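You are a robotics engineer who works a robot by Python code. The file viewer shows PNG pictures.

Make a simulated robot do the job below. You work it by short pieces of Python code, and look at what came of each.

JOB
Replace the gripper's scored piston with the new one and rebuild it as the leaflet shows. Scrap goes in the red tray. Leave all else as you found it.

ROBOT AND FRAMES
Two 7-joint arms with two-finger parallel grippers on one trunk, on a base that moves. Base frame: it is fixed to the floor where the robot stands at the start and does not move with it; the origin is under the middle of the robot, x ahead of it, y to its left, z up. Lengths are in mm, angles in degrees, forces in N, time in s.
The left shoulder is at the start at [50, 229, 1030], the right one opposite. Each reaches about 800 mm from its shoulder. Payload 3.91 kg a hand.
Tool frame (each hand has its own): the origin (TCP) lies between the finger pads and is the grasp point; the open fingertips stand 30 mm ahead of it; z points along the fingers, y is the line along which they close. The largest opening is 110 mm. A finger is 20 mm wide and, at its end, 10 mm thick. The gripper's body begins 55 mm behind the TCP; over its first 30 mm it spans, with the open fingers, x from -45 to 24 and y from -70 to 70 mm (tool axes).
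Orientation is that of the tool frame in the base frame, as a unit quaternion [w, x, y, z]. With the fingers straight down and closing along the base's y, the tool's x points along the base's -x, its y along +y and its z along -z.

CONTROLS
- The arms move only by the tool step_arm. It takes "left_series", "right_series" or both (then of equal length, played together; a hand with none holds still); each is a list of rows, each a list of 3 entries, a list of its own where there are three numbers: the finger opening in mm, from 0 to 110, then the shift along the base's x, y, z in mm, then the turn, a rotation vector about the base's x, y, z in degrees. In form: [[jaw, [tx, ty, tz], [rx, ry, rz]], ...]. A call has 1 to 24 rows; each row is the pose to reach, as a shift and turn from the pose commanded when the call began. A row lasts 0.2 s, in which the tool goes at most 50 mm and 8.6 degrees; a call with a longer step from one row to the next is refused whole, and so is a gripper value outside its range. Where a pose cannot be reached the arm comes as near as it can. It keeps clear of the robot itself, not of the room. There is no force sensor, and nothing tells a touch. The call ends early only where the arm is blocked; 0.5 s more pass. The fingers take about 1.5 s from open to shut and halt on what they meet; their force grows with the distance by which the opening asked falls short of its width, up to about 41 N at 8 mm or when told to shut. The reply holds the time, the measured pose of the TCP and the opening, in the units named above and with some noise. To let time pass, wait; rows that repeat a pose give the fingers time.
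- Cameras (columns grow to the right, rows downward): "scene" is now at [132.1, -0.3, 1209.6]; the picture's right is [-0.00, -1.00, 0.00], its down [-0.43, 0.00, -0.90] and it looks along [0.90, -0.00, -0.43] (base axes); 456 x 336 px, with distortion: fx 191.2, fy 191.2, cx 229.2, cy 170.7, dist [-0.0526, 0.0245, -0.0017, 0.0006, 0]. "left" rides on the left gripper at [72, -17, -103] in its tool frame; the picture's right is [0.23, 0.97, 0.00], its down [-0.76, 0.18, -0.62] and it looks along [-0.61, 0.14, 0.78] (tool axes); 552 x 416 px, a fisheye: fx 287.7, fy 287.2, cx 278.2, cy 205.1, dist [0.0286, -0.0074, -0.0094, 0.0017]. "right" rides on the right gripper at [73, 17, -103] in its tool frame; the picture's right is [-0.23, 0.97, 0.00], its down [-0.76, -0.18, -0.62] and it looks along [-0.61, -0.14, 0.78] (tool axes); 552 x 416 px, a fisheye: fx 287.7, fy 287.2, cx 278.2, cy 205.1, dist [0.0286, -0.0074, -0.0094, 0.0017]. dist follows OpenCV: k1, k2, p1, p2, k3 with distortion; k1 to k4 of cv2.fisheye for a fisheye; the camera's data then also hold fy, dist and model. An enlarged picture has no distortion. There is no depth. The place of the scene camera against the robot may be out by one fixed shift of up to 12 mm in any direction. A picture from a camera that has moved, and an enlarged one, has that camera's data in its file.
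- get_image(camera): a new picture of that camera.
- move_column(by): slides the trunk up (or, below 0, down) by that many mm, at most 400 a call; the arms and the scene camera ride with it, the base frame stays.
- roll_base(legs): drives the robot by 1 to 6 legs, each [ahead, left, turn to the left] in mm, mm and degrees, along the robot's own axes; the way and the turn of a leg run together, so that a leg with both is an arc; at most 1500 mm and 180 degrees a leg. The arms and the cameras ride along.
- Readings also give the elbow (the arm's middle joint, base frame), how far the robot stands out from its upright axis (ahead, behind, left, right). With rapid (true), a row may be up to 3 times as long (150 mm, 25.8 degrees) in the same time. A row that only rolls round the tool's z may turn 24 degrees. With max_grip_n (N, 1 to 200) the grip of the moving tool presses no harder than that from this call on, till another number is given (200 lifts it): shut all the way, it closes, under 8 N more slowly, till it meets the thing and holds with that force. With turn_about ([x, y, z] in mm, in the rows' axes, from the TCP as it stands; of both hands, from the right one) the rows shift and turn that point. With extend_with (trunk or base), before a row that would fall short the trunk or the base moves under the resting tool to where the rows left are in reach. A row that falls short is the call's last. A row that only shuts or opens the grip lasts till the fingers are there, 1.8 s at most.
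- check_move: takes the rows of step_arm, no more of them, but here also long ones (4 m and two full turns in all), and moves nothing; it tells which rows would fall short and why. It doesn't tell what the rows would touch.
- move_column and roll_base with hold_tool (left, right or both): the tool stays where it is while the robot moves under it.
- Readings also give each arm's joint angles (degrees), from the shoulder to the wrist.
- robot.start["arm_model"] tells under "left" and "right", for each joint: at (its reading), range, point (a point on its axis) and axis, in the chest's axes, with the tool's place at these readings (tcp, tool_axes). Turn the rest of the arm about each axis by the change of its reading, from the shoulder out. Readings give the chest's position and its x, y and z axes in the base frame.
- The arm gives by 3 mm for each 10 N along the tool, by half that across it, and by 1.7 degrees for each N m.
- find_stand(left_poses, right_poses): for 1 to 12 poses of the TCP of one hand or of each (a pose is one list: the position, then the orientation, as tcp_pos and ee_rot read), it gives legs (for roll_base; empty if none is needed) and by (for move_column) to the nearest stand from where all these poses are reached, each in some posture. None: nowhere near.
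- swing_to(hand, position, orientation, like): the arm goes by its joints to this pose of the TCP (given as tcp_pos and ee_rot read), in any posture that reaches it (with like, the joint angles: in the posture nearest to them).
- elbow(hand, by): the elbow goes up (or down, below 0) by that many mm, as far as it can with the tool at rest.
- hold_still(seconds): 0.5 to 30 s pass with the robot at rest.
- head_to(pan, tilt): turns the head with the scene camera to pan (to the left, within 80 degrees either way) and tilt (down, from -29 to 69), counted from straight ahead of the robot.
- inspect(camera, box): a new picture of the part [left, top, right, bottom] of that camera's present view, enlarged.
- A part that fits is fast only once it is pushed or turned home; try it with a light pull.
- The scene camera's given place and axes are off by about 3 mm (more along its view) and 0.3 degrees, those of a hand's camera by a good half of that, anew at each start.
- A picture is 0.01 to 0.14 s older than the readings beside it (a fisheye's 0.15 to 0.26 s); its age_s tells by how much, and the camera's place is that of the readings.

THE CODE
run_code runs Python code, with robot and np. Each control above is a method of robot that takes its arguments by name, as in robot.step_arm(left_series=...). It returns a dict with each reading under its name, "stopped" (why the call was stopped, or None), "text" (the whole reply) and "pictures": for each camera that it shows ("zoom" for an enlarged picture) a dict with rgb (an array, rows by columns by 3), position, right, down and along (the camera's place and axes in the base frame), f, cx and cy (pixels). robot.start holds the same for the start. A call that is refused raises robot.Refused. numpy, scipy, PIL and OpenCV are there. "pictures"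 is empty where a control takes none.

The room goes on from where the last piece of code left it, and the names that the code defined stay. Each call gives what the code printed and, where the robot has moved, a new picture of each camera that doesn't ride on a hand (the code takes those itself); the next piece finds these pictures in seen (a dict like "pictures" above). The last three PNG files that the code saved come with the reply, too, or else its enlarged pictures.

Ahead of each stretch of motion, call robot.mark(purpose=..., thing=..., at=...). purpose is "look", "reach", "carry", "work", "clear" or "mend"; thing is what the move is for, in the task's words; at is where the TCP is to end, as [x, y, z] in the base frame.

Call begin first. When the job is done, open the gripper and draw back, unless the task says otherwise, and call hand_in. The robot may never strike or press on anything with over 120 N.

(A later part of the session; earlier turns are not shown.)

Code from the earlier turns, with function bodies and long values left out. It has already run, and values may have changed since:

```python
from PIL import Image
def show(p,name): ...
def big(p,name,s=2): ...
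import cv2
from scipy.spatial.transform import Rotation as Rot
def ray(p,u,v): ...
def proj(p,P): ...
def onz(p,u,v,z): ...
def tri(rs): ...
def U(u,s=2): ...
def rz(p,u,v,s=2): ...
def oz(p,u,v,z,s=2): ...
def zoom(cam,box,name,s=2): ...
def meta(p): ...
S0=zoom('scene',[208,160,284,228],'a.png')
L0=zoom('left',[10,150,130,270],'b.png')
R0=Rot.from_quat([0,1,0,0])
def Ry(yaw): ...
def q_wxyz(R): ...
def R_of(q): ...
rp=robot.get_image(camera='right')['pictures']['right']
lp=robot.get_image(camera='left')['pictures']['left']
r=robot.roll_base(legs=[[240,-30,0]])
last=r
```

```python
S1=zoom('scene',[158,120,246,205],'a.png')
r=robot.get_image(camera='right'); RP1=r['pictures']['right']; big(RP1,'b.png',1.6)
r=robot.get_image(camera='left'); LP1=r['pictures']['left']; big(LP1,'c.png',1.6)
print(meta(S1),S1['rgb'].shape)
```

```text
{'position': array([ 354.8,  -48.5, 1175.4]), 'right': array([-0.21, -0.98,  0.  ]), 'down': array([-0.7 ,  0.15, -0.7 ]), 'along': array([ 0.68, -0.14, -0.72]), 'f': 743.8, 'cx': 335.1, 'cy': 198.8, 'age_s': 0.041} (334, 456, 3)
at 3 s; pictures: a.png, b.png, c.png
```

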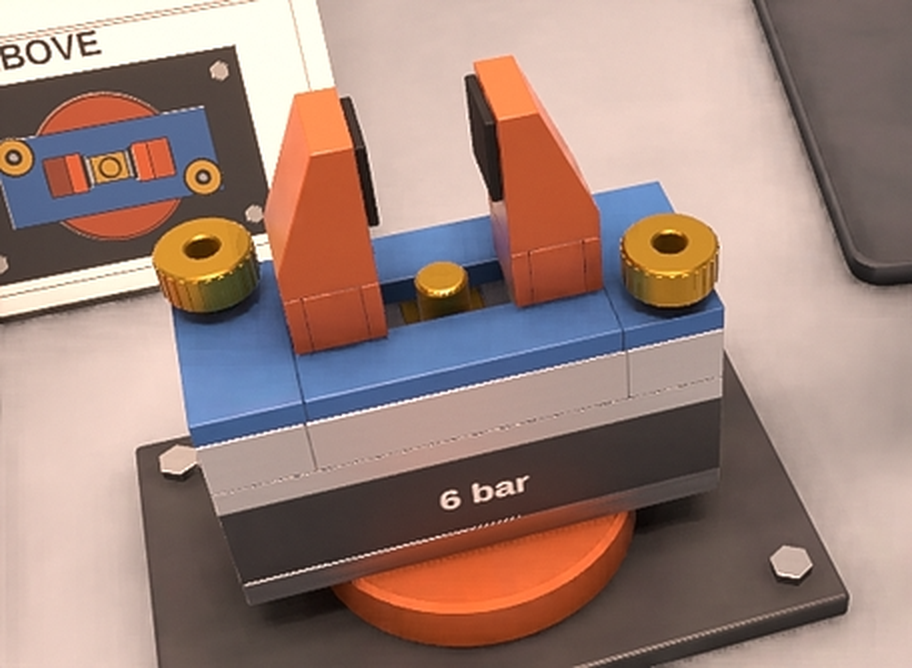

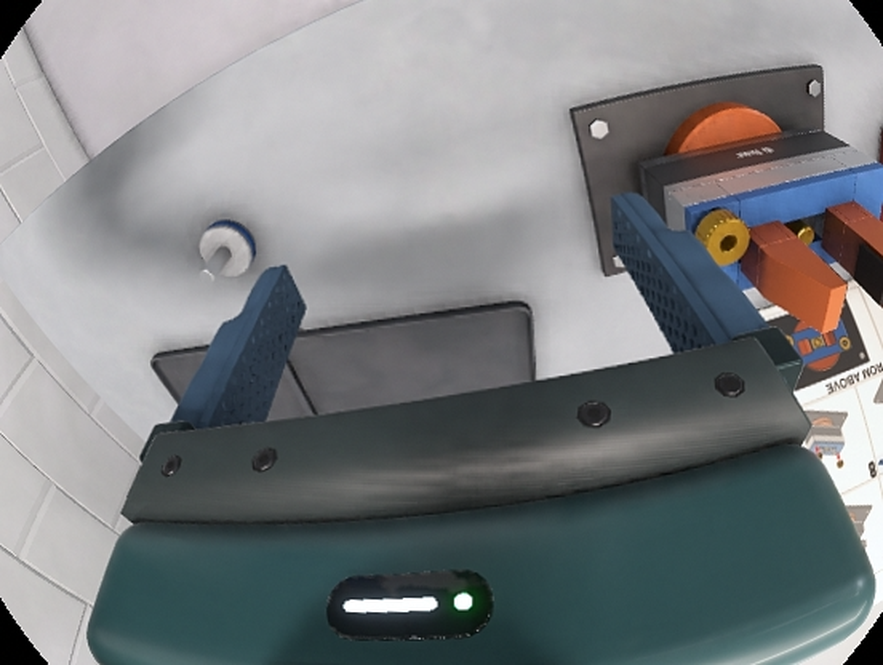

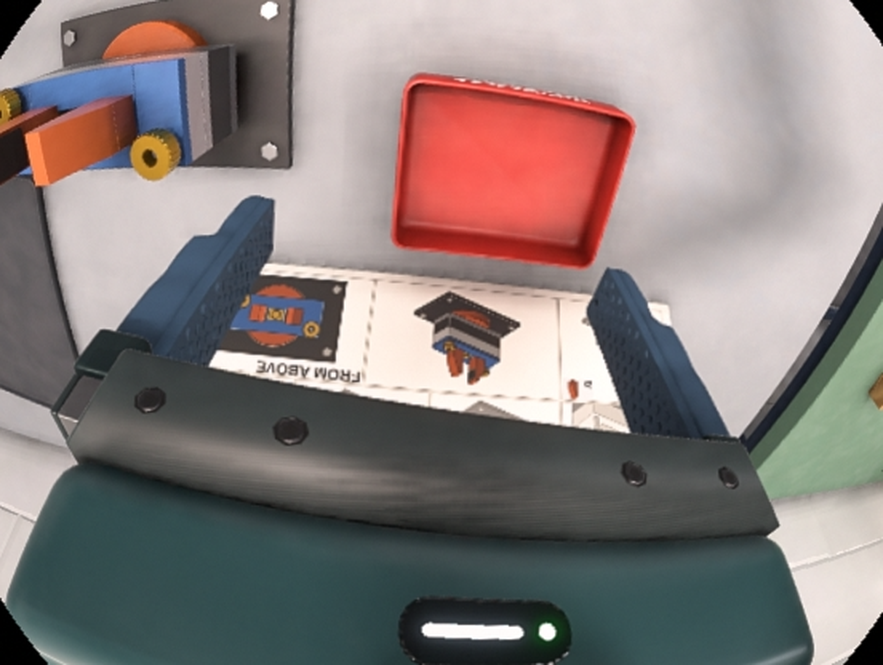

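```python
def view(cam,P,size,name=None,N=900,up=(0,0,1),H=None):
    P=np.array(P,float); H=H or N
    p=robot.get_image(camera=cam)['pictures'][cam]
    o=np.array(p['position'],float); a=P-o; D=np.linalg.norm(a); a/=D
    rt=np.cross(a,np.array(up,float)); rt/=np.linalg.norm(rt); dn=np.cross(a,rt)
    h=size/2; hv=h*H/N
    cs=[P+rt*i*h+dn*j*hv for i in(-1,0,1) for j in(-1,0,1)]
    uv=proj(p,cs); Hh,Ww=p['rgb'].shape[:2]
    box=[int(max(0,np.floor(uv[:,0].min()))),int(max(0,np.floor(uv[:,1].min()))),int(min(Ww,np.ceil(uv[:,0].max()))),int(min(Hh,np.ceil(uv[:,1].max())))]
    z=robot.inspect(camera=cam,box=box)['pictures']['zoom']
    f=D*N/size
    V={'position':np.array(z['position'],float),'right':rt,'down':dn,'along':a,'f':f,'cx':(N-1)/2,'cy':(H-1)/2}
    uu,vv=np.meshgrid(np.arange(N),np.arange(H))
    d=((uu-V['cx'])/f)[...,None]*rt+((vv-V['cy'])/f)[...,None]*dn+a
    M=np.array([z['right'],z['down'],z['along']],float)
    c=d@np.linalg.inv(M)
    mx=(c[...,0]/c[...,2]*z['f']+z['cx']).astype('float32'); my=(c[...,1]/c[...,2]*z.get('fy',z['f'])+z['cy']).astype('float32')
    V['rgb']=cv2.remap(np.asarray(z['rgb']).astype('uint8'),mx,my,cv2.INTER_CUBIC)
    if name: show(V,name)
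    return V
C0=[655,-49,915]
A_s=view('scene',C0,180,'a.png'); A_r=view('right',C0,180,'b.png'); A_l=view('left',C0,180,'c.png')
```

```text
at 3 s; pictures: a.png, b.png, c.png
```

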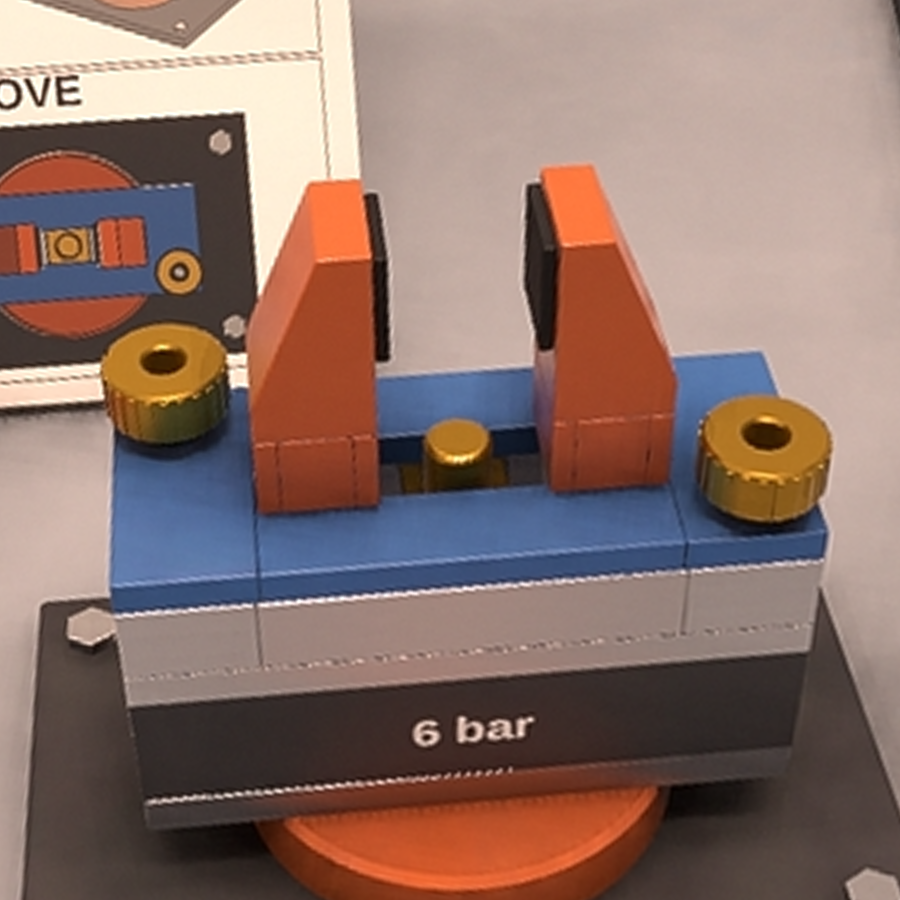

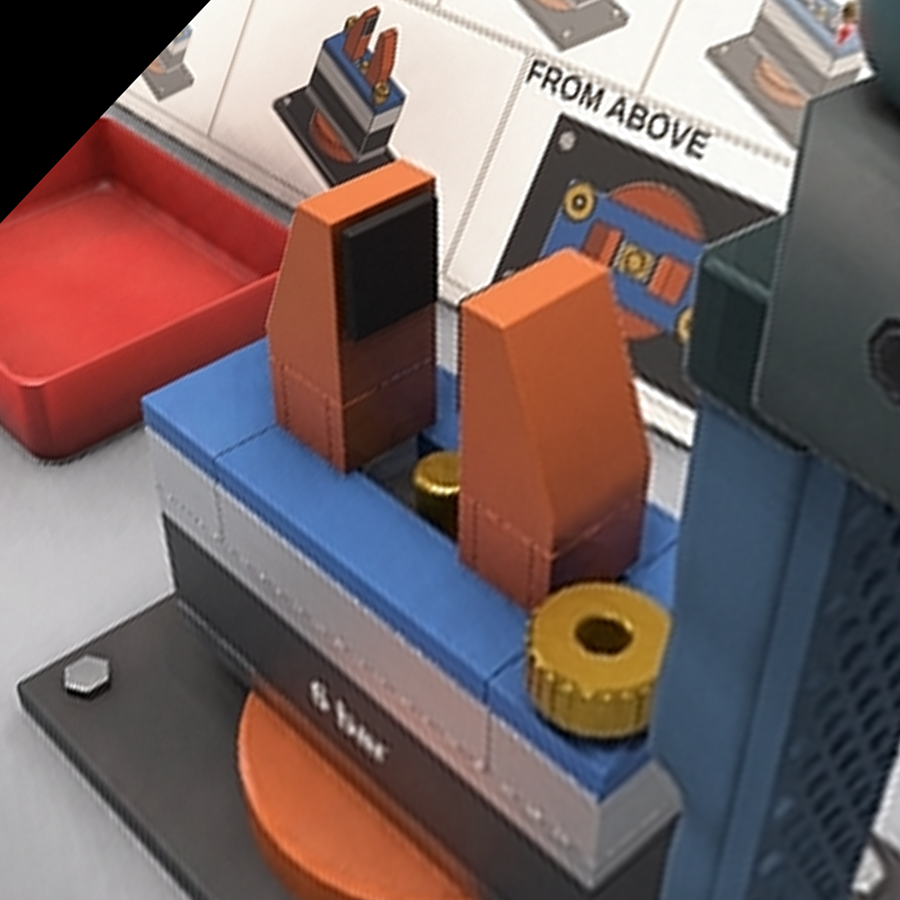

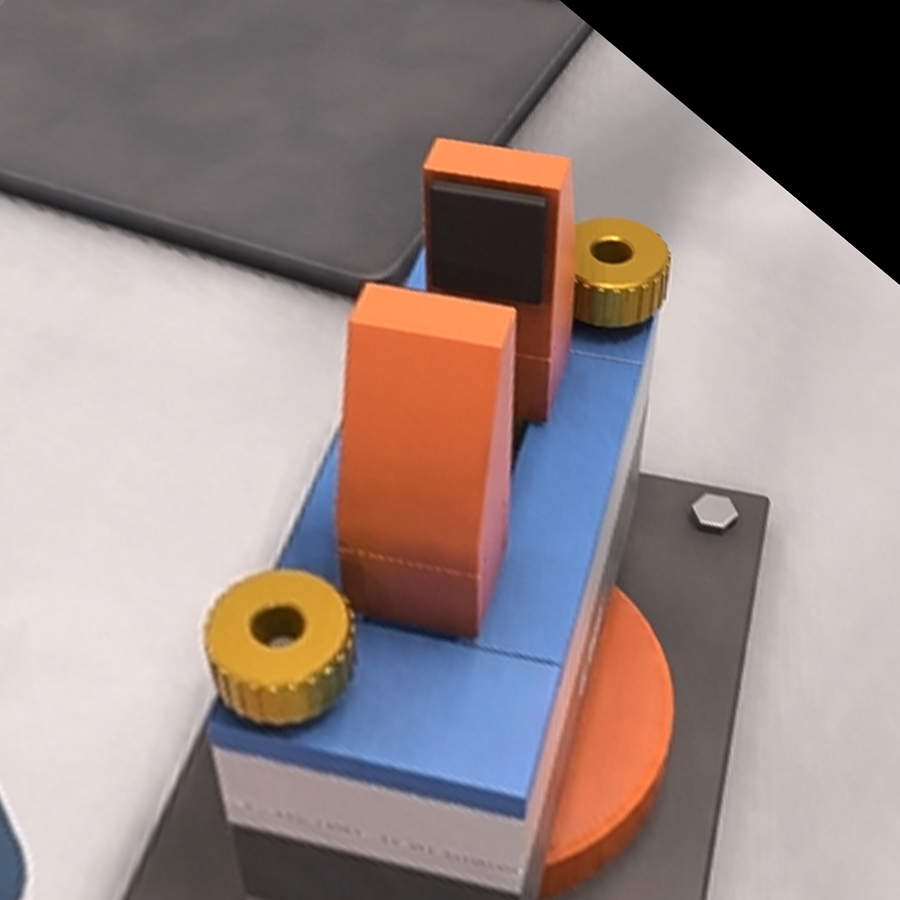

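```python
obs={
'nutR':{'s':(765,432),'r':(604,634),'l':(611,249)},
'nutL':{'s':(163,358),'l':(278,624)},
'coverFL':{'s':(111,588),'r':(142,399),'l':(526,799)},
'coverFR':{'s':(829,531),'r':(601,784)},
'coverFLb':{'s':(113,614),'r':(146,425),'l':(524,820)},
'coverFRb':{'s':(825,557),'r':(599,803)},
'housFLb':{'s':(128,708),'r':(163,515),'l':(520,893)},
'housFRb':{'s':(810,651),'r':(592,891)},
'seamL':{'s':(256,577),'r':(216,458),'l':(559,663)},
'seamR':{'s':(686,541),'r':(487,682),'l':(642,362)},
'fL_tFL':{'s':(315,262),'r':(297,206),'l':(503,347)},
'fL_tFR':{'s':(368,259),'r':(330,225),'l':(516,309)},
'fL_tBL':{'s':(309,183),'r':(400,159),'l':(349,321)},
'fL_tBR':{'s':(360,180),'r':(434,176),'l':(367,283)},
'fR_tFL':{'s':(559,246),'r':(461,303),'l':(559,188)},
'fR_tFR':{'s':(613,242),'r':(503,329),'l':(571,158)},
'fR_tBL':{'s':(542,168),'r':(567,249),'l':(424,166)},
'fR_tBR':{'s':(594,165),'r':(608,271),'l':(437,139)},
'fL_bFL':{'s':(260,514),'r':(277,424),'l':(477,638)},
'fL_bFR':{'s':(379,506),'r':(345,473)},
'fR_bFL':{'s':(553,492),'r':(461,562),'l':(546,421)},
'wedge':{'s':(457,440),'r':(440,470)},
}
cams={'s':A_s,'r':A_r,'l':A_l}
for k,o in obs.items():
    X,e=tri([ray(cams[c],*uv) for c,uv in o.items()])
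    s=''
    if 'r' in o and 'l' in o: s=tri([ray(cams[c],*o[c]) for c in 'rl'])
    print(k,X,e,s)
```

```text
nutR [ 641.43 -109.83  926.57] [3.48, 2.3, 1.52] (array([ 640.63, -110.59,  924.47]), [0.11, 0.11])
nutL [664.32   9.35 928.49] [2.38, 2.38] 
coverFL [618.02  14.67 907.91] [3.58, 2.11, 2.3] (array([617.07,  14.49, 905.39]), [0.68, 0.68])
coverFR [ 630.89 -123.36  911.28] [3.21, 3.21] 
coverFLb [618.01  14.8  900.83] [3.68, 2.38, 2.11] (array([617.03,  14.42, 898.18]), [0.52, 0.52])
coverFRb [ 631.05 -123.16  904.91] [2.64, 2.64] 
housFLb [617.97  14.51 874.01] [3.79, 2.56, 2.15] (array([616.96,  14.03, 871.1 ]), [0.57, 0.57])
housFRb [ 631.52 -123.38  878.41] [2.28, 2.28] 
seamL [621.06 -13.01 908.34] [3.25, 2.19, 1.7] (array([620.21, -13.72, 906.15]), [0.37, 0.37])
seamR [628.83 -95.14 909.81] [3.56, 2.37, 1.68] (array([627.92, -96.06, 907.58]), [0.1, 0.1])
fL_tFL [638.02 -26.03 968.56] [3.72, 2.58, 1.5] (array([637.18, -27.13, 966.43]), [0.07, 0.07])
fL_tFR [639.04 -35.38 968.67] [3.57, 2.53, 1.38] (array([638.22, -36.53, 966.65]), [0.12, 0.12])
fL_tBL [663.27 -23.17 968.51] [3.59, 2.52, 1.24] (array([662.6 , -23.63, 966.48]), [0.44, 0.44])
fL_tBR [664.19 -32.72 968.76] [3.43, 2.46, 1.12] (array([663.54, -33.3 , 966.84]), [0.46, 0.46])
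fR_tFL [642.53 -69.21 969.1 ] [3.47, 2.55, 1.15] (array([641.71, -70.36, 967.25]), [0.33, 0.33])
fR_tFR [643.45 -78.91 969.15] [3.61, 2.63, 1.24] (array([642.59, -80.13, 967.25]), [0.31, 0.31])
fR_tBL [667.51 -66.84 969.04] [3.59, 2.77, 0.94] (array([666.8 , -67.66, 967.11]), [0.7, 0.7])
fR_tBR [668.59 -76.35 968.92] [3.62, 2.68, 1.07] (array([667.89, -76.89, 966.96]), [0.66, 0.66])
fL_bFL [636.61 -12.41 909.63] [3.6, 2.27, 1.88] (array([635.77, -12.83, 907.22]), [0.26, 0.26])
fL_bFR [639.24 -36.02 911.01] [2.46, 2.46] 
fR_bFL [642.41 -69.79 910.36] [3.4, 2.11, 1.73] (array([641.62, -70.37, 908.2 ]), [0.16, 0.16])
wedge [651.98 -51.41 916.47] [2.9, 2.9]
at 3 s; pictures: none, as the robot has not moved
```

```python
YAW=5.5; CEN=np.array([652.6,-52.0])
def AP(u,v,z):
    a=np.radians(YAW); return np.array([CEN[0]+v*np.cos(a)-u*np.sin(a),CEN[1]+v*np.sin(a)+u*np.cos(a),z])
def toA(P):
    a=np.radians(YAW); d=np.array(P[:2])-CEN; return np.array([-d[0]*np.sin(a)+d[1]*np.cos(a),d[0]*np.cos(a)+d[1]*np.sin(a),P[2]])
cmd={h:{'p':np.array(last[h+'_tcp_pos'],float),'R':R_of(last[h+'_ee_rot']),'jaw':110.} for h in('left','right')}
def yaw_of(R):
    x=R.apply([-1,0,0]); return np.degrees(np.arctan2(x[1],x[0]))
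def tilt_of(R):
    z=R.apply([0,0,1]); return np.degrees(np.arcsin(z[:2]))
def plan(h,wps):
    # wps: dicts p,R(or yaw),jaw,step,n ; returns list of absolute (jaw,p,R)
    p=cmd[h]['p'].copy();R=cmd[h]['R'];j=cmd[h]['jaw'];out=[]
    for w in wps:
        p1=np.array(w.get('p',p),float)+np.array(w.get('d',[0,0,0]),float)
        R1=w['R'] if 'R' in w else (Ry(w['yaw']) if 'yaw' in w else R)
        j1=w.get('jaw',j)
        rv=(R1*R.inv()).as_rotvec(degrees=True)
        n=w.get('n') or max(1,int(np.ceil(max(np.linalg.norm(p1-p)/w.get('step',42),np.linalg.norm(rv)/w.get('rstep',8.2)))))
        for i in range(1,n+1):
            t=i/n
            out.append((float(j1),p+(p1-p)*t,Rot.from_rotvec(rv*t,degrees=True)*R))
        p,R,j=p1,R1,j1
    return out
def rows_of(h,ab):
    return [[round(j,2),[round(float(x),3) for x in p-cmd[h]['p']],[round(float(x),3) for x in (R*cmd[h]['R'].inv()).as_rotvec(degrees=True)]] for j,p,R in ab]
def rep(r,hs=('right',)):
    for h in hs:
        R=R_of(r[h+'_ee_rot']); P=np.array(r[h+'_tcp_pos'])
        print(f"t={r['time_s']} {h} tcp {P} A{toA(P)} err {P-cmd[h]['p']} yaw {yaw_of(R):.2f} tilt {tilt_of(R)} w {r[h+'_width']} j {r[h+'_joint angles']} chestz {r['chest position'][2]} stopped {r['stopped']}")
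def run(ab,**kw):
    global last
    n=max(len(a) for a in ab.values())
    for a in ab.values():
        while len(a)<n: a.append(a[-1])
    for s in range(0,n,24):
        args={h+'_series':rows_of(h,a[s:s+24]) for h,a in ab.items()}
        r=robot.step_arm(**args,**kw); last=r
        for h,a in ab.items():
            j,p,R=a[s:s+24][-1]; cmd[h]={'p':p.copy(),'R':R,'jaw':j}
        if r['stopped']:
            print('STOPPED',r['text']); rep(r,ab.keys()); raise RuntimeError('stopped')
    rep(r,ab.keys()); return r
def go(*wps,h='right',**kw): return run({h:plan(h,wps)},**kw)
def chk(h,*wps):
    ab=plan(h,wps); print(len(ab),robot.check_move(**{h+'_series':rows_of(h,ab[:24])})['text'])
GY=YAW-90
RL=Rot.from_euler('z',-68,degrees=True)*Rot.from_euler('y',-30,degrees=True)*R0
print(RL.apply([0,0,1]),RL.apply([-0.61,0.14,0.78]))
PL=np.array([515,225,1012.]); camL=PL+RL.apply([72,-17,-103]); d=AP(0,0,915)-camL; print(camL,d/np.linalg.norm(d),np.linalg.norm(d))
chk('left',dict(p=PL,R=RL))
chk('right',dict(p=[630,-170,1015],yaw=-45,jaw=46),dict(p=AP(-29,0,1012),yaw=GY),dict(p=AP(-29,0,952)))
```

```text
[ 0.19 -0.46 -0.87] [ 0.47 -0.8  -0.37]
[ 456.59  324.2  1065.2 ] [ 0.44 -0.84 -0.33] 450.0043352766978
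9 every row is in reach
13 every row is in reach
at 3 s; pictures: scene
```

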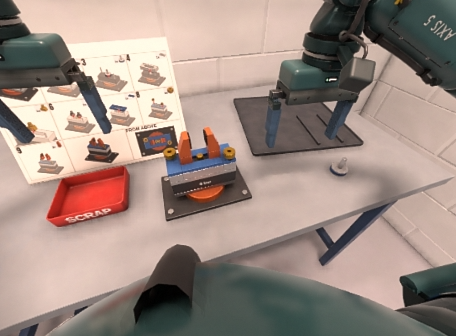

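```python
def pair(vs,name):
    Image.fromarray(np.hstack([v['rgb'] for v in vs])).save(name)
P_s=view('scene',[628,-404,830],90,N=600); P_r=view('right',[628,-404,830],90,N=600); pair([P_s,P_r],'a.png')
M_s=view('scene',[830,-380,812],420,'b.png',N=1000,H=600)
M_r=view('right',[740,-300,812],300,'c.png',N=1000,H=600)
```

```text
at 3 s; pictures: a.png, b.png, c.png
```

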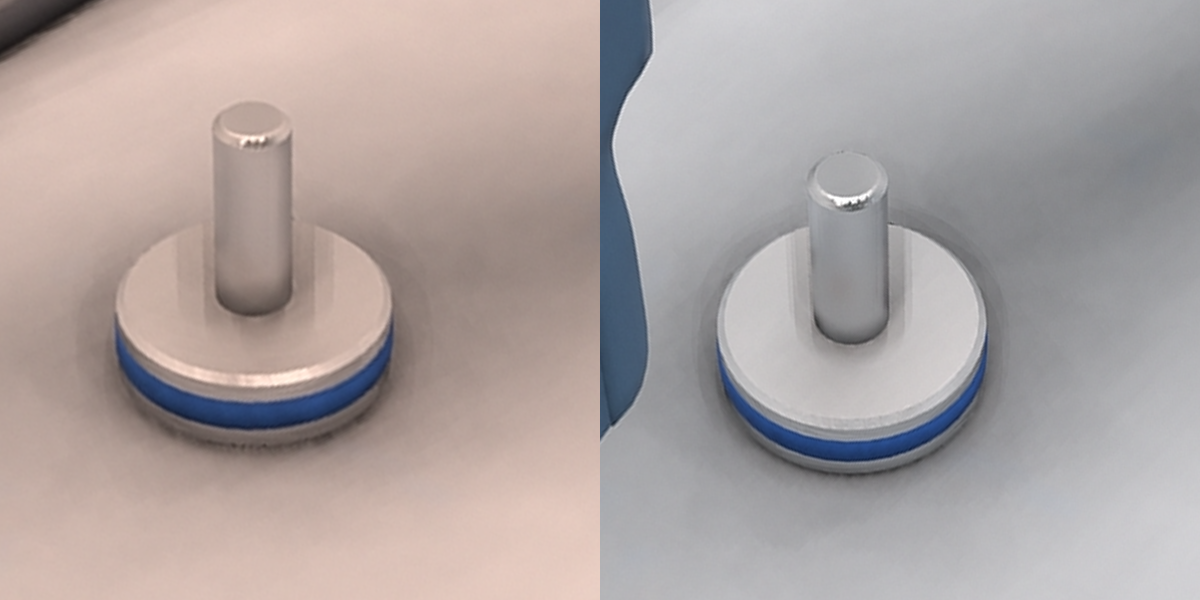

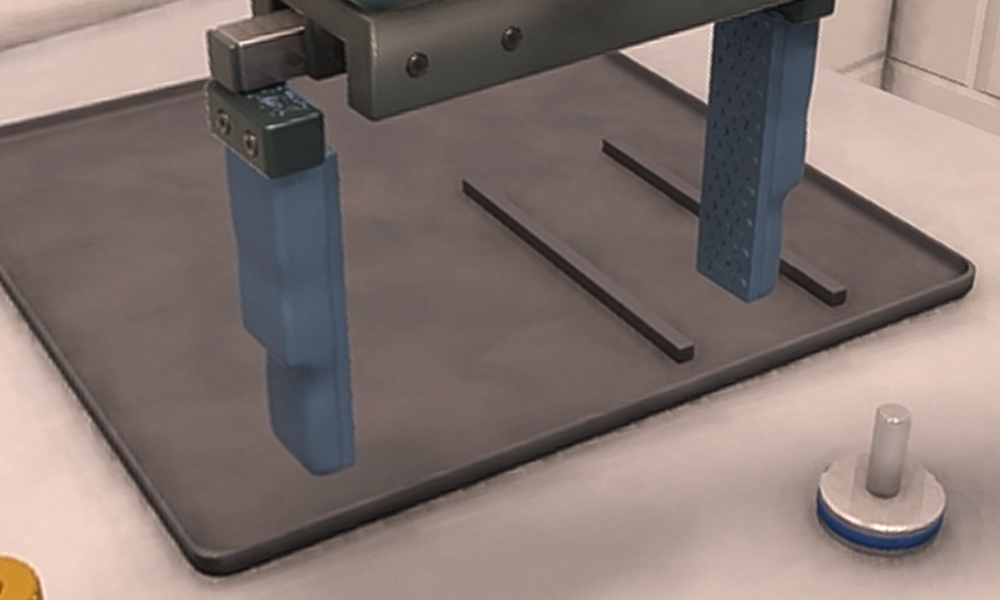

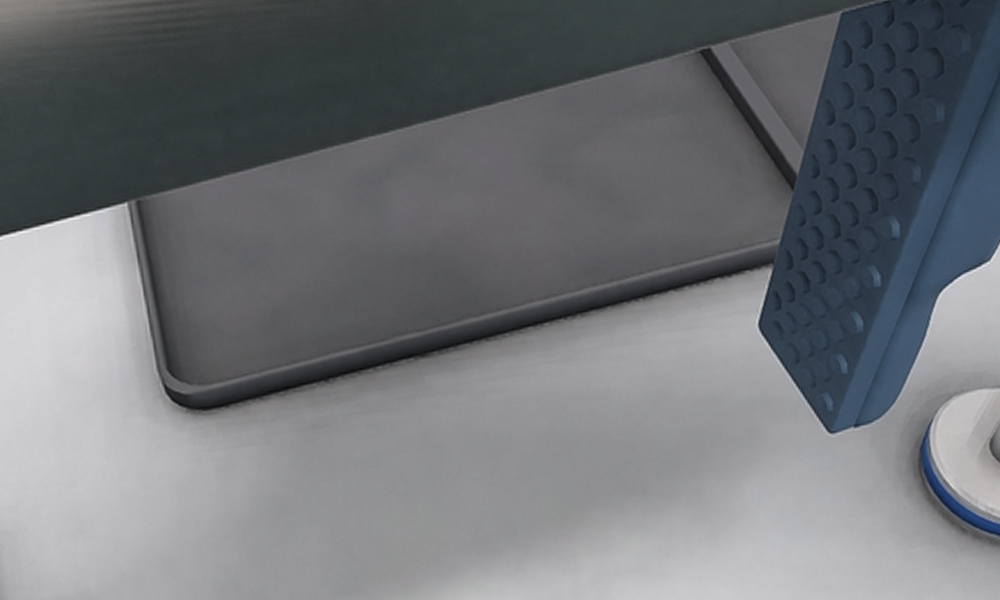

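```python
robot.mark(purpose='reach',thing='right orange finger of the gripper',at=list(AP(-29,0,952)))
run({'left':plan('left',[dict(p=PL,R=RL)]),'right':plan('right',[dict(p=[630,-170,1015],yaw=-45,jaw=46),dict(p=AP(-29,0,1010),yaw=GY)])})
r=robot.get_image(camera='right'); RP2=r['pictures']['right']; big(RP2,'a.png',1.6)
B_r=view('right',AP(0,0,925),190,'b.png'); B_l=view('left',AP(0,0,925),190,'c.png')
```

```text
t=5.9 left tcp [ 515.8  226.5 1013. ] A[ 290.33 -109.48 1013.  ] err [0.8 1.5 1. ] yaw -67.75 tilt [ 10.9  -27.82] w 109.8 j [98.7, 91.9, -62.1, 135.8, 126.7, -85.8, -16.1] chestz 1030.7 stopped None
t=5.9 right tcp [ 656.2  -80.  1011.3] A[ -28.22    0.9  1011.3 ] err [0.82 0.87 1.3 ] yaw -84.73 tilt [-0.08 -0.08] w 45.6 j [116.4, 22.5, -92.0, 94.7, -64.9, 96.2, -22.1] chestz 1030.7 stopped None
at 6 s; pictures: scene, a.png, b.png, c.png
```

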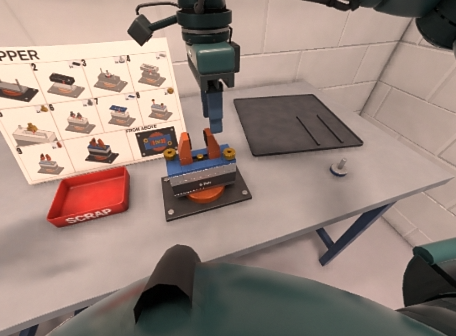

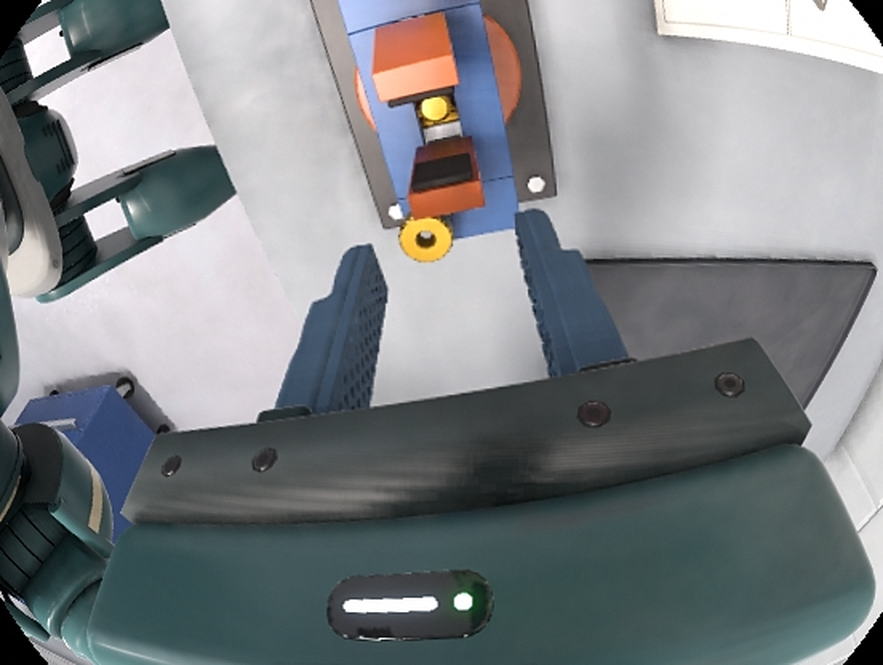

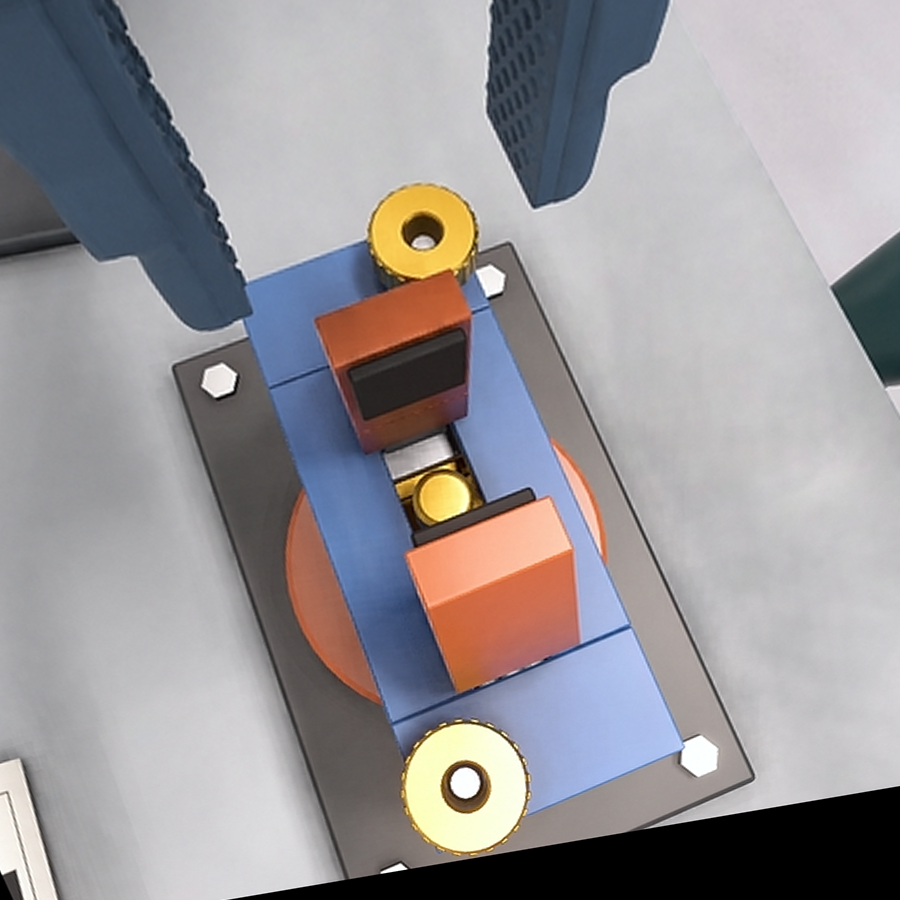

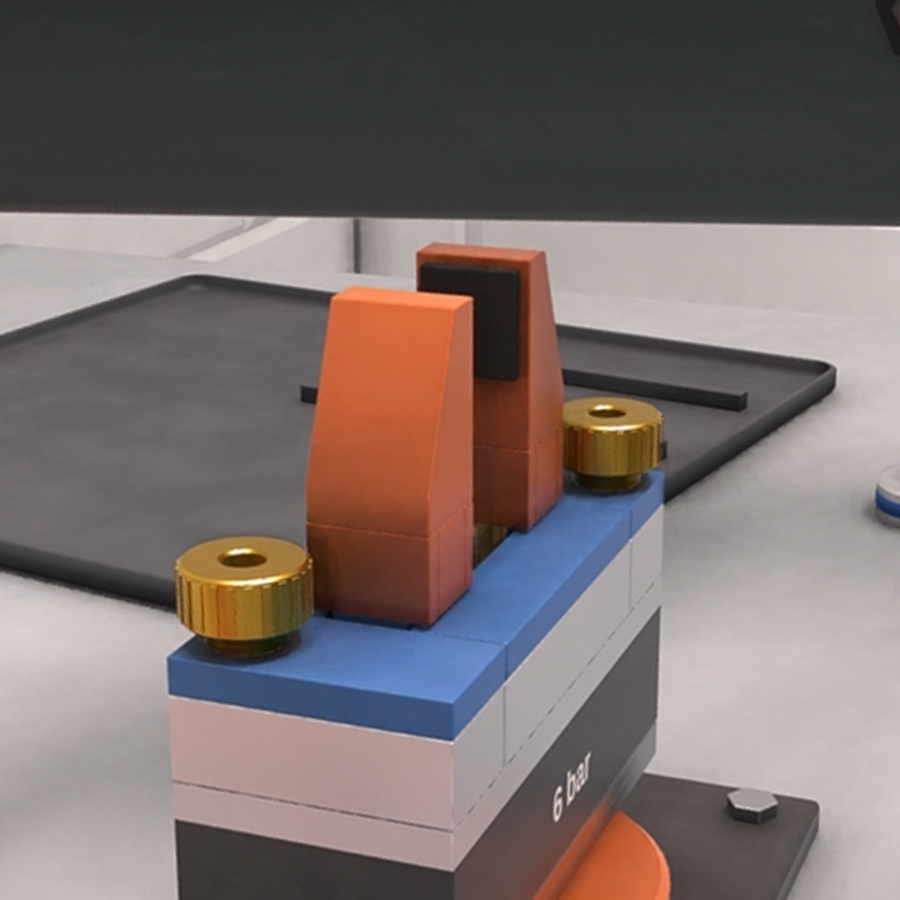

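```python
from scipy.optimize import least_squares
LP2=robot.get_image(camera='left')['pictures']['left']
def camrel(p,tcp,q):
    R=R_of(q); return R.inv().apply(np.array(p['position'])-np.array(tcp)), R.inv().apply(np.array([p['right'],p['down'],p['along']]))
np.set_printoptions(precision=3,suppress=True)
print(camrel(rp,robot.start['right_tcp_pos'],robot.start['right_ee_rot']))
print(camrel(RP1,[601.6,-234.5,986.6],[-0.001,0,1,0]))
print(camrel(RP2,last['right_tcp_pos'],last['right_ee_rot']))
print(camrel(lp,robot.start['left_tcp_pos'],robot.start['left_ee_rot'])[0],camrel(LP1,[654.6,157.1,1020.1],[0,0,1,0])[0],camrel(LP2,last['left_tcp_pos'],last['left_ee_rot'])[0])
np.set_printoptions(precision=2,suppress=True)
def axes(p): return np.array([p['right'],p['down'],p['along']],float)
for V,c,p in((A_s,'scene',S1),(A_r,'right',RP1),(A_l,'left',LP1),(B_r,'right',RP2),(B_l,'left',LP2),(P_s,'scene',S1),(P_r,'right',RP1),(M_s,'scene',S1),(M_r,'right',RP1),(S0,'scene',S0),(L0,'left',L0)):
    V['cam']=c; V['M']=axes(p)
OB={}
def add(k,V,u,v): OB.setdefault(k,[]).append((V,u,v))
for k,o in obs.items():
    for c,uv in o.items(): add(k,cams[c],*uv)
for k,uv in {'nutR':(423,231),'nutL':(466,786),'coverFL':(684,748),'seamL':(631,626),'seamR':(489,308),'fL_tFL':(572,547),'fL_tFR':(550,497),'fL_tBL':(429,606),'fL_tBR':(407,553),'fR_tFL':(471,317),'fR_tFR':(451,271),'fR_tBL':(334,371),'fR_tBR':(315,320),'wedge':(442,497),'boltFL':(699,756),'boltBR':(220,381),'plateFL':(754,777),'plateFR':(510,242),'coverBR':(240,285)}.items(): add(k,B_r,*uv)
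for k,uv in {'nutR':(607,411),'nutL':(243,558),'coverFL':(454,705),'coverFLb':(454,741),'coverFR':(664,473),'coverFRb':(663,504),'housFLb':(454,872),'housFRb':(661,605),'seamL':(506,645),'fL_tFL':(457,309),'fL_tFR':(473,297),'fL_tBL':(331,297),'fR_tFL':(533,260),'fR_tFR':(545,250),'fR_tBL':(416,252),'fR_tBR':(431,243),'fL_bFL':(428,627),'fL_bFR':(472,586),'fR_bFL':(527,532),'boltFR':(752,799),'plateFR':(818,801),'coverBL':(167,658)}.items(): add(k,B_l,*uv)
add('boltFL',A_r,87,671); add('boltFR',A_l,714,510); add('plateFR',A_l,769,497); add('coverBR',A_s,763,351); add('coverBL',A_l,208,724); add('plateFL',A_r,18,684)
add('pist',P_s,251,118); add('pist',P_r,247,175)
CAL={c:np.zeros(6) for c in('scene','left','right')}
def corr(V,cal=None):
    c=(cal or CAL)[V['cam']]; M=V['M']
    Rw=Rot.from_rotvec(M.T@c[3:],degrees=True); W=dict(V)
    W['position']=np.array(V['position'])+M.T@c[:3]
    for k in('right','down','along'): W[k]=Rw.apply(np.array(V[k],float))
    return W
def BA(verbose=True):
    global CAL,PTS
    ks=[k for k in OB if len(OB[k])>1]; Vs={id(V):V for k in ks for V,_,_ in OB[k]}; vi={i:n for n,i in enumerate(Vs)}
    # one pose-noise term for each distinct camera place
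    places=sorted({(V['cam'],)+tuple(np.round(V['position'],1)) for V in Vs.values()}); pi={i:places.index((V['cam'],)+tuple(np.round(V['position'],1))) for i,V in Vs.items()}
    x0=np.concatenate([np.zeros(18+6*len(places))]+[tri([ray(V,u,v) for V,u,v in OB[k]])[0] for k in ks]); o=18+6*len(places)
    def f(x):
        cal={c:x[6*i:6*i+6] for i,c in enumerate(('scene','left','right'))}; res=[]
        W={i:corr(V,{V['cam']:cal[V['cam']]+x[18+6*pi[i]:24+6*pi[i]]}) for i,V in Vs.items()}
        for n,k in enumerate(ks):
            X=x[o+3*n:o+3*n+3]
            for V,u,v in OB[k]:
                w=W[id(V)]; res+=list((proj(w,X)[0]-[u,v])*np.linalg.norm(X-w['position'])/w['f']/0.25)
        res+=list(cal['scene']/[7,7,7,.3,.3,.3])+list(cal['left']/[1.6,1.6,2.2,.18,.18,.18])+list(cal['right']/[1.6,1.6,2.2,.18,.18,.18])
        res+=list(x[18:o]/np.tile([.35,.35,.35,.05,.05,.05],len(places)))
        return np.array(res)
    s=least_squares(f,x0,loss='soft_l1',f_scale=2); x=s.x
    CAL={c:x[6*i:6*i+6] for i,c in enumerate(('scene','left','right'))}; PTS={k:x[o+3*n:o+3*n+3] for n,k in enumerate(ks)}
    print('rms',np.sqrt(np.mean(s.fun**2)),CAL); 
    if verbose:
        for k in ks: print(k,PTS[k],toA(PTS[k]),tri([ray(corr(V),u,v) for V,u,v in OB[k]])[1])
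        for n,p in enumerate(places): print(p,x[18+6*n:24+6*n])
BA()
```

```text
(array([  72.806,   17.7  , -102.955]), array([[-0.227,  0.974,  0.   ],
       [-0.76 , -0.177, -0.625],
       [-0.609, -0.142,  0.781]]))
(array([  72.209,   17.3  , -104.556]), array([[-0.228,  0.974, -0.001],
       [-0.76 , -0.178, -0.625],
       [-0.609, -0.141,  0.781]]))
(array([  73.382,   17.171, -102.624]), array([[-0.227,  0.974,  0.002],
       [-0.761, -0.176, -0.625],
       [-0.608, -0.143,  0.781]]))
[  72.9  -18.  -104.1] [  73.1  -16.4 -104.6] [  73.067  -15.676 -100.906]
rms 0.9184095998222037 {'scene': array([ 2.38,  3.51,  0.37, -0.16, -0.52, -0.07]), 'left': array([ 1.31,  0.81,  2.11, -0.37,  0.12,  0.05]), 'right': array([-0.59,  3.47, -0.16, -0.03,  0.35, -0.41])}
nutR [ 643.82 -108.07  923.06] [-54.97 -14.12 923.06] [0.22, 0.78, 0.19, 0.78, 0.06]
nutL [667.43  10.85 922.66] [ 61.14  20.78 922.66] [0.2, 0.3, 0.45, 0.33]
coverFL [619.48  17.61 904.99] [ 72.46 -26.29 904.99] [0.56, 0.11, 0.35, 1.07, 0.55]
coverFR [ 634.33 -121.24  905.37] [-67.17 -24.82 905.37] [0.41, 0.5, 0.1]
coverFLb [619.34  17.57 897.94] [ 72.44 -26.44 897.94] [0.25, 0.18, 0.21, 0.21]
coverFRb [ 634.58 -120.99  898.18] [-66.95 -24.55 898.18] [0.41, 0.34, 0.53]
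housFLb [619.38  17.35 871.08] [ 72.21 -26.42 871.08] [0.47, 0.65, 0.2, 0.45]
housFRb [ 634.57 -121.32  871.83] [-67.27 -24.59 871.83] [0.18, 0.52, 0.37]
seamL [622.57 -10.29 905.39] [ 44.39 -25.9  905.39] [0.27, 0.26, 0.33, 0.75, 0.42]
seamR [631.21 -93.08 905.89] [-38.84 -25.23 905.89] [0.31, 0.62, 0.7, 1.06]
fL_tFL [639.8  -23.8  966.27] [ 29.29 -10.04 966.27] [0.15, 0.16, 0.39, 0.56, 0.33]
fL_tFR [640.9  -33.04 966.37] [ 19.99  -9.83 966.37] [0.1, 0.2, 0.38, 0.52, 0.21]
fL_tBL [665.24 -20.82 966.42] [ 29.83  15.57 966.42] [0.33, 0.49, 0.26, 0.32, 0.21]
fL_tBR [666.18 -30.38 966.58] [ 20.22  15.59 966.58] [0.4, 0.38, 0.11, 0.29]
fR_tFL [644.51 -67.24 966.61] [-14.4   -9.51 966.61] [0.09, 0.47, 0.16, 0.46, 0.52]
fR_tFR [645.62 -76.82 966.59] [-24.04  -9.33 966.59] [0.09, 0.53, 0.46, 0.61, 0.2]
fR_tBL [669.97 -64.54 966.47] [-14.15  16.09 966.47] [0.36, 0.14, 0.48, 0.58, 0.2]
fR_tBR [671.05 -74.24 966.4 ] [-23.9   16.24 966.4 ] [0.54, 0.26, 0.29, 0.29, 0.49]
fL_bFL [638.52  -9.66 906.52] [ 43.49  -9.96 906.52] [0.22, 0.13, 0.16, 0.23]
fL_bFR [640.92 -32.8  906.67] [ 20.23  -9.79 906.67] [0.42, 0.59, 0.36]
fR_bFL [644.9  -67.57 906.58] [-14.76  -9.16 906.58] [0.14, 0.47, 0.43, 0.44]
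wedge [654.74 -48.48 911.95] [  3.3    2.47 911.95] [0.37, 0.82, 0.73]
boltFL [596.58  32.74 814.64] [ 89.72 -47.64 814.64] [0.17, 0.17]
plateFL [580.94  44.15 809.44] [102.57 -62.12 809.44] [0.18, 0.18]
plateFR [ 601.61 -151.76  813.18] [-94.42 -60.32 813.18] [0.17, 0.1, 0.26]
coverBR [ 688.24 -114.12  908.06] [-65.25  29.52 908.06] [0.26, 0.26]
boltFR [ 614.76 -137.95  816.87] [-81.93 -45.9  816.87] [0.05, 0.05]
coverBL [676.38  23.96 905.49] [ 73.33  30.95 905.49] [0.01, 0.01]
pist [ 645.75 -413.37  843.38] [-359.05  -41.46  843.38] [0.14, 0.14]
('left', np.float64(458.3), np.float64(326.1), np.float64(1063.4)) [ 0.2  -0.09 -0.01 -0.02 -0.01  0.02]
('left', np.float64(581.5), np.float64(140.7), np.float64(1124.7)) [-0.14  0.13  0.06  0.    0.02 -0.01]
('right', np.float64(529.6), np.float64(-217.2), np.float64(1091.3)) [ 0.14 -0.28  0.12  0.03 -0.04  0.07]
('right', np.float64(666.7), np.float64(-5.2), np.float64(1113.8)) [-0.17  0.45 -0.13 -0.03  0.06 -0.12]
('scene', np.float64(354.8), np.float64(-48.5), np.float64(1175.4)) [ 0.01  0.01  0.   -0.   -0.01 -0.  ]
at 6 s; pictures: none, as the robot has not moved
```

```python
_view=view
def view(cam,P,size,name=None,N=900,up=(0,0,1),H=None):
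    V=_view(cam,P,size,name,N,up,H); V['cam']=cam
    V['M']=axes(robot.get_image(camera=cam)['pictures'][cam])
    if cam!='scene':
        V['cmd']=dict(cmd[cam]); V['tcp']=np.array(last[cam+'_tcp_pos']); V['Rm']=R_of(last[cam+'_ee_rot']); V['w']=last[cam+'_width']
    return V
def TP(x,y,z,h='right'): return np.array(last[h+'_tcp_pos'])+R_of(last[h+'_ee_rot']).apply([x,y,z])
def TU(h='right'): return R_of(last[h+'_ee_rot']).apply([0,0,-1])
def draw(V,segs,col=(0,255,0),pts=(),img=None):
    im=(V['rgb'] if img is None else img).copy()
    for s in segs:
        uv=proj(V,s); cv2.polylines(im,[np.round(uv*8).astype('int32')],False,col,1,cv2.LINE_AA,3)
    for p in pts:
        u,v=proj(V,p)[0]; cv2.drawMarker(im,(int(round(u)),int(round(v))),col,cv2.MARKER_CROSS,14,1)
    return im
def save(im,name): Image.fromarray(im).save(name)
F1=view('right',TP(0,0,15),90,N=1100,H=700)
w=45.6/2
segs=[[TP(-10,s*w,-20),TP(-10,s*w,30),TP(10,s*w,30),TP(10,s*w,-20)] for s in(-1,1)]
save(np.clip(draw(F1,segs).astype(float)*1.6,0,255).astype('uint8'),'a.png')
F1s=view('scene',TP(0,0,0),110,N=800); save(draw(corr(F1s),segs),'b.png')
save(np.clip(F1['rgb'].astype(float)*2,0,255).astype('uint8'),'c.png')
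```

```text
at 6 s; pictures: a.png, b.png, c.png
```

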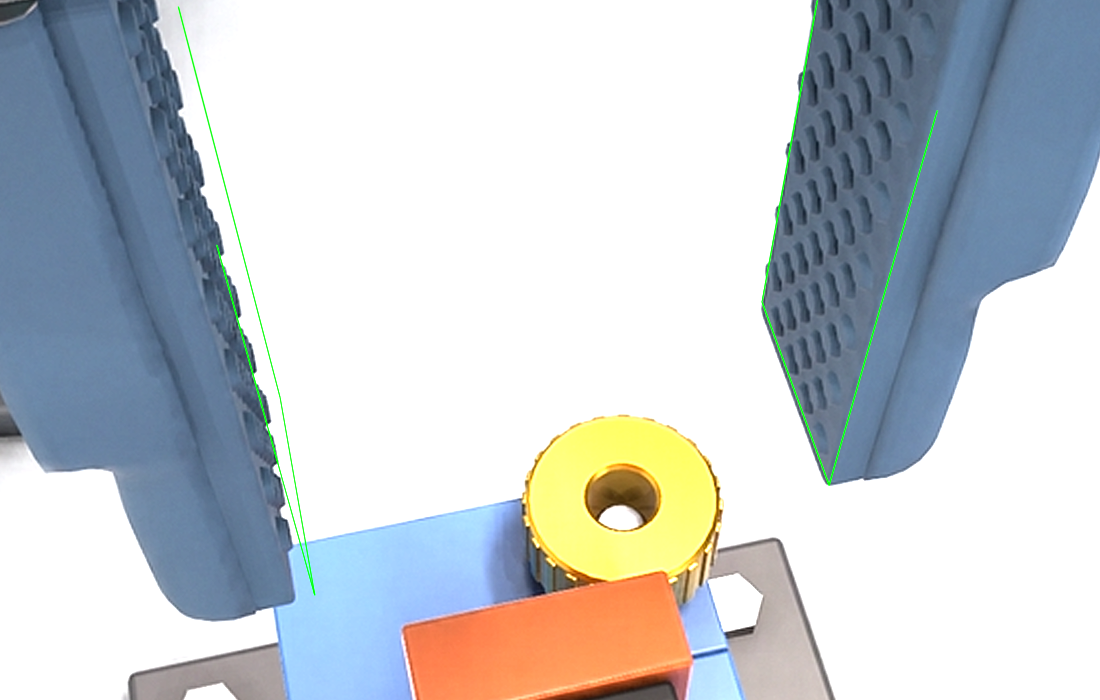

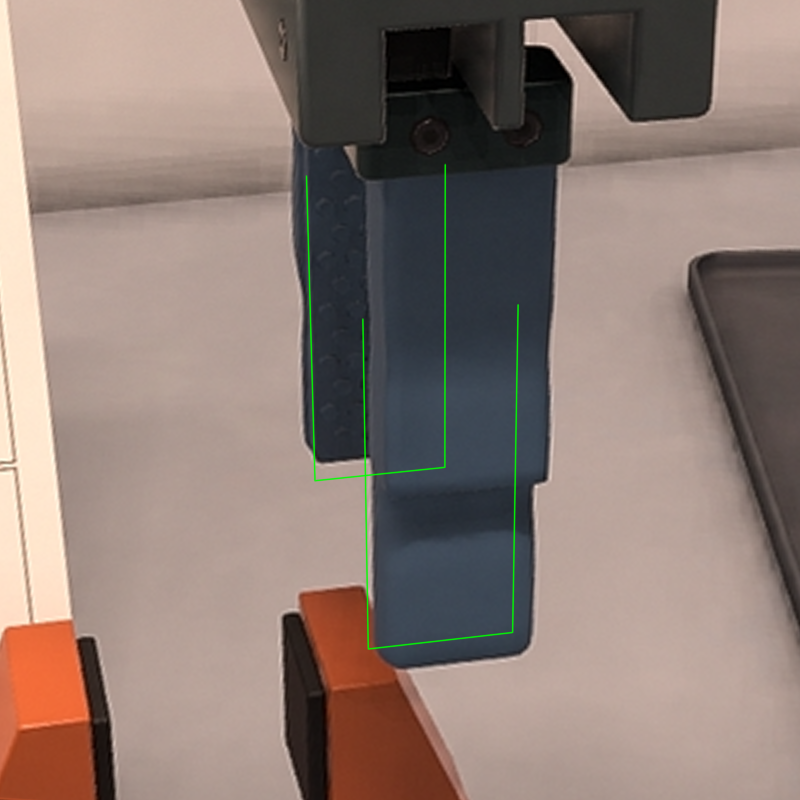

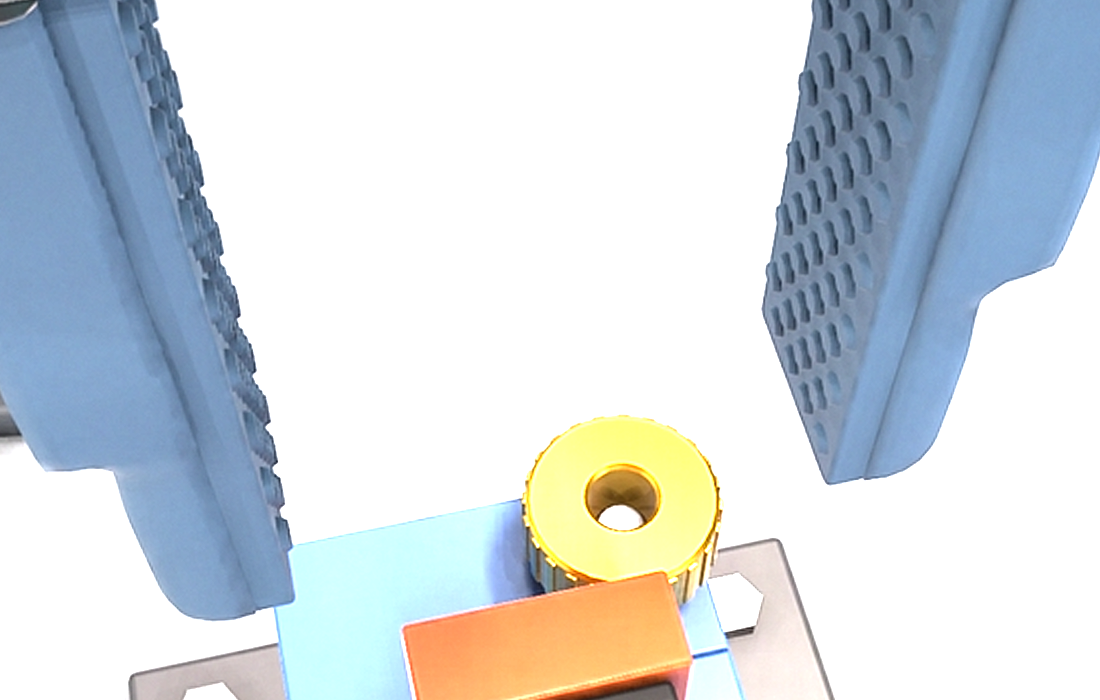

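```python
Mt0=np.array([[-0.227,0.974,0.0],[-0.760,-0.177,-0.625],[-0.609,-0.142,0.781]]); u_,_,v_=np.linalg.svd(Mt0); Mt0=u_@v_
MOUNT={'p':np.array([72.8,17.4,-103.3]),'M':Mt0}
def toolpic(V,mount=None):
    m=mount or MOUNT; W=dict(V); W['position']=m['p']
    Mi=V['M']; u_,_,v_=np.linalg.svd(Mi); Mi=u_@v_
    for k in('right','down','along'): W[k]=m['M'].T@(Mi@np.array(V[k],float))
    return W
def atpose(V,p,R):
    W=toolpic(V); W['position']=np.array(p)+R.apply(W['position'])
    for k in('right','down','along'): W[k]=R.apply(W[k])
    return W
FO=[(F1,829,484,1,-1,45.8),(F1,763,309,-1,-1,45.8),(F1,294,602,1,1,45.8),(M_r,833,433,1,-1,110),(M_r,758,327,-1,-1,110)]
def fitmount():
    global MOUNT
    def mk(x): return {'p':np.array([72.8,17.4,-103.3])+x[:3],'M':Rot.from_rotvec(x[3:6],degrees=True).apply(Mt0)}
    def f(x):
        m=mk(x);res=[]
        for V,u,v,sx,sy,w in FO:
            W=toolpic(V,m); X=np.array([sx*(10+x[7]),sy*(w/2+x[6]),30])
            res+=list((proj(W,X)[0]-[u,v])*np.linalg.norm(X-W['position'])/W['f']/0.2)
        return np.array(res+list(x/[1.6,1.6,1.6,.17,.17,.17,1,.5]))
    s=least_squares(f,np.zeros(8)); print('mount',s.x,s.fun); MOUNT=mk(s.x)
fitmount()
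# model of the assembly from the bundle: (u,v,height over cover top)
MOD={'nutR':(-58,-17.45,17.5),'nutL':(58,17.45,17.5),'coverFL':(70,-28.4,0),'seamL':(41.6,-28.4,0),'seamR':(-41.6,-28.4,0),'fL_tFL':(26.8,-12.8,61.2),'fL_tFR':(17.2,-12.8,61.2),'fL_tBL':(26.8,12.8,61.2),'fL_tBR':(17.2,12.8,61.2),'fR_tFL':(-17.2,-12.8,61.2),'fR_tFR':(-26.8,-12.8,61.2),'fR_tBL':(-17.2,12.8,61.2),'fR_tBR':(-26.8,12.8,61.2),'wedge':(0,0,6.5),'coverFR':(-70,-28.4,0),'coverBL':(70,28.4,0),'coverBR':(-70,28.4,0)}
def fitpose(W,pts,x0=None,fixz=None):
    # pts: list of ((u,v,h),(px,py)); returns cx,cy,z,yaw
    def mk(x,m):
        a=np.radians(x[3]); return np.array([x[0]+m[1]*np.cos(a)-m[0]*np.sin(a),x[1]+m[1]*np.sin(a)+m[0]*np.cos(a),(x[2] if fixz is None else fixz)+m[2]])
    def f(x): return np.concatenate([(proj(W,mk(x,m))[0]-uv)*np.linalg.norm(mk(x,m)-W['position'])/W['f'] for m,uv in pts]+[[1e-4*(x[2]-900)]])
    s=least_squares(f,x0 if x0 is not None else [CEN[0],CEN[1],905,YAW]); return s.x,s.fun
ptsB=[(MOD[k],np.array([u,v])) for k in MOD if k!='coverBR' for V,u,v in OB[k] if V is B_r]
print(fitpose(atpose(B_r,last['right_tcp_pos'],R_of(last['right_ee_rot'])),ptsB))
print('in command frame',fitpose(atpose(B_r,cmd['right']['p'],cmd['right']['R']),ptsB)[0])
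ptsA=[(MOD[k],np.array([u,v])) for k in MOD for V,u,v in OB[k] if V is A_r]
print(fitpose(atpose(A_r,[601.6,-234.5,986.6],R_of([-0.001,0,1,0])),ptsA))
```

```text
mount [ 0.62 -1.04 -0.01  0.03 -0.02  0.09  0.89 -0.34] [-0.21  0.77  0.2   0.1   0.04 -0.39 -0.83  0.44  0.85 -0.9   0.39 -0.65
 -0.    0.18 -0.1   0.53  0.89 -0.67]
(array([655.3 , -46.08, 903.14,   4.78]), array([-0.52,  0.04,  0.49, -0.33, -0.34,  0.12, -0.57, -0.12, -0.11,
       -0.36,  0.28,  0.59,  0.08, -0.01, -0.23,  0.5 , -0.13,  0.13,
        0.29,  0.03,  0.24, -0.15,  0.1 , -0.44,  0.15,  0.01,  0.26,
       -0.01,  0.  ]))
in command frame [654.43 -46.84 901.88   4.99]
(array([653.28, -50.21, 901.7 ,   5.75]), array([-0.09,  0.28, -0.22, -0.42, -0.28,  0.01, -0.17,  0.1 , -0.27,
       -0.24, -0.29, -0.03,  0.26,  0.05,  0.14,  0.26, -0.3 ,  0.31,
       -0.53,  0.12, -0.03,  0.02, -0.06,  0.05,  1.25,  0.13,  0.57,
       -0.62,  0.  ]))
at 6 s; pictures: none, as the robot has not moved
```

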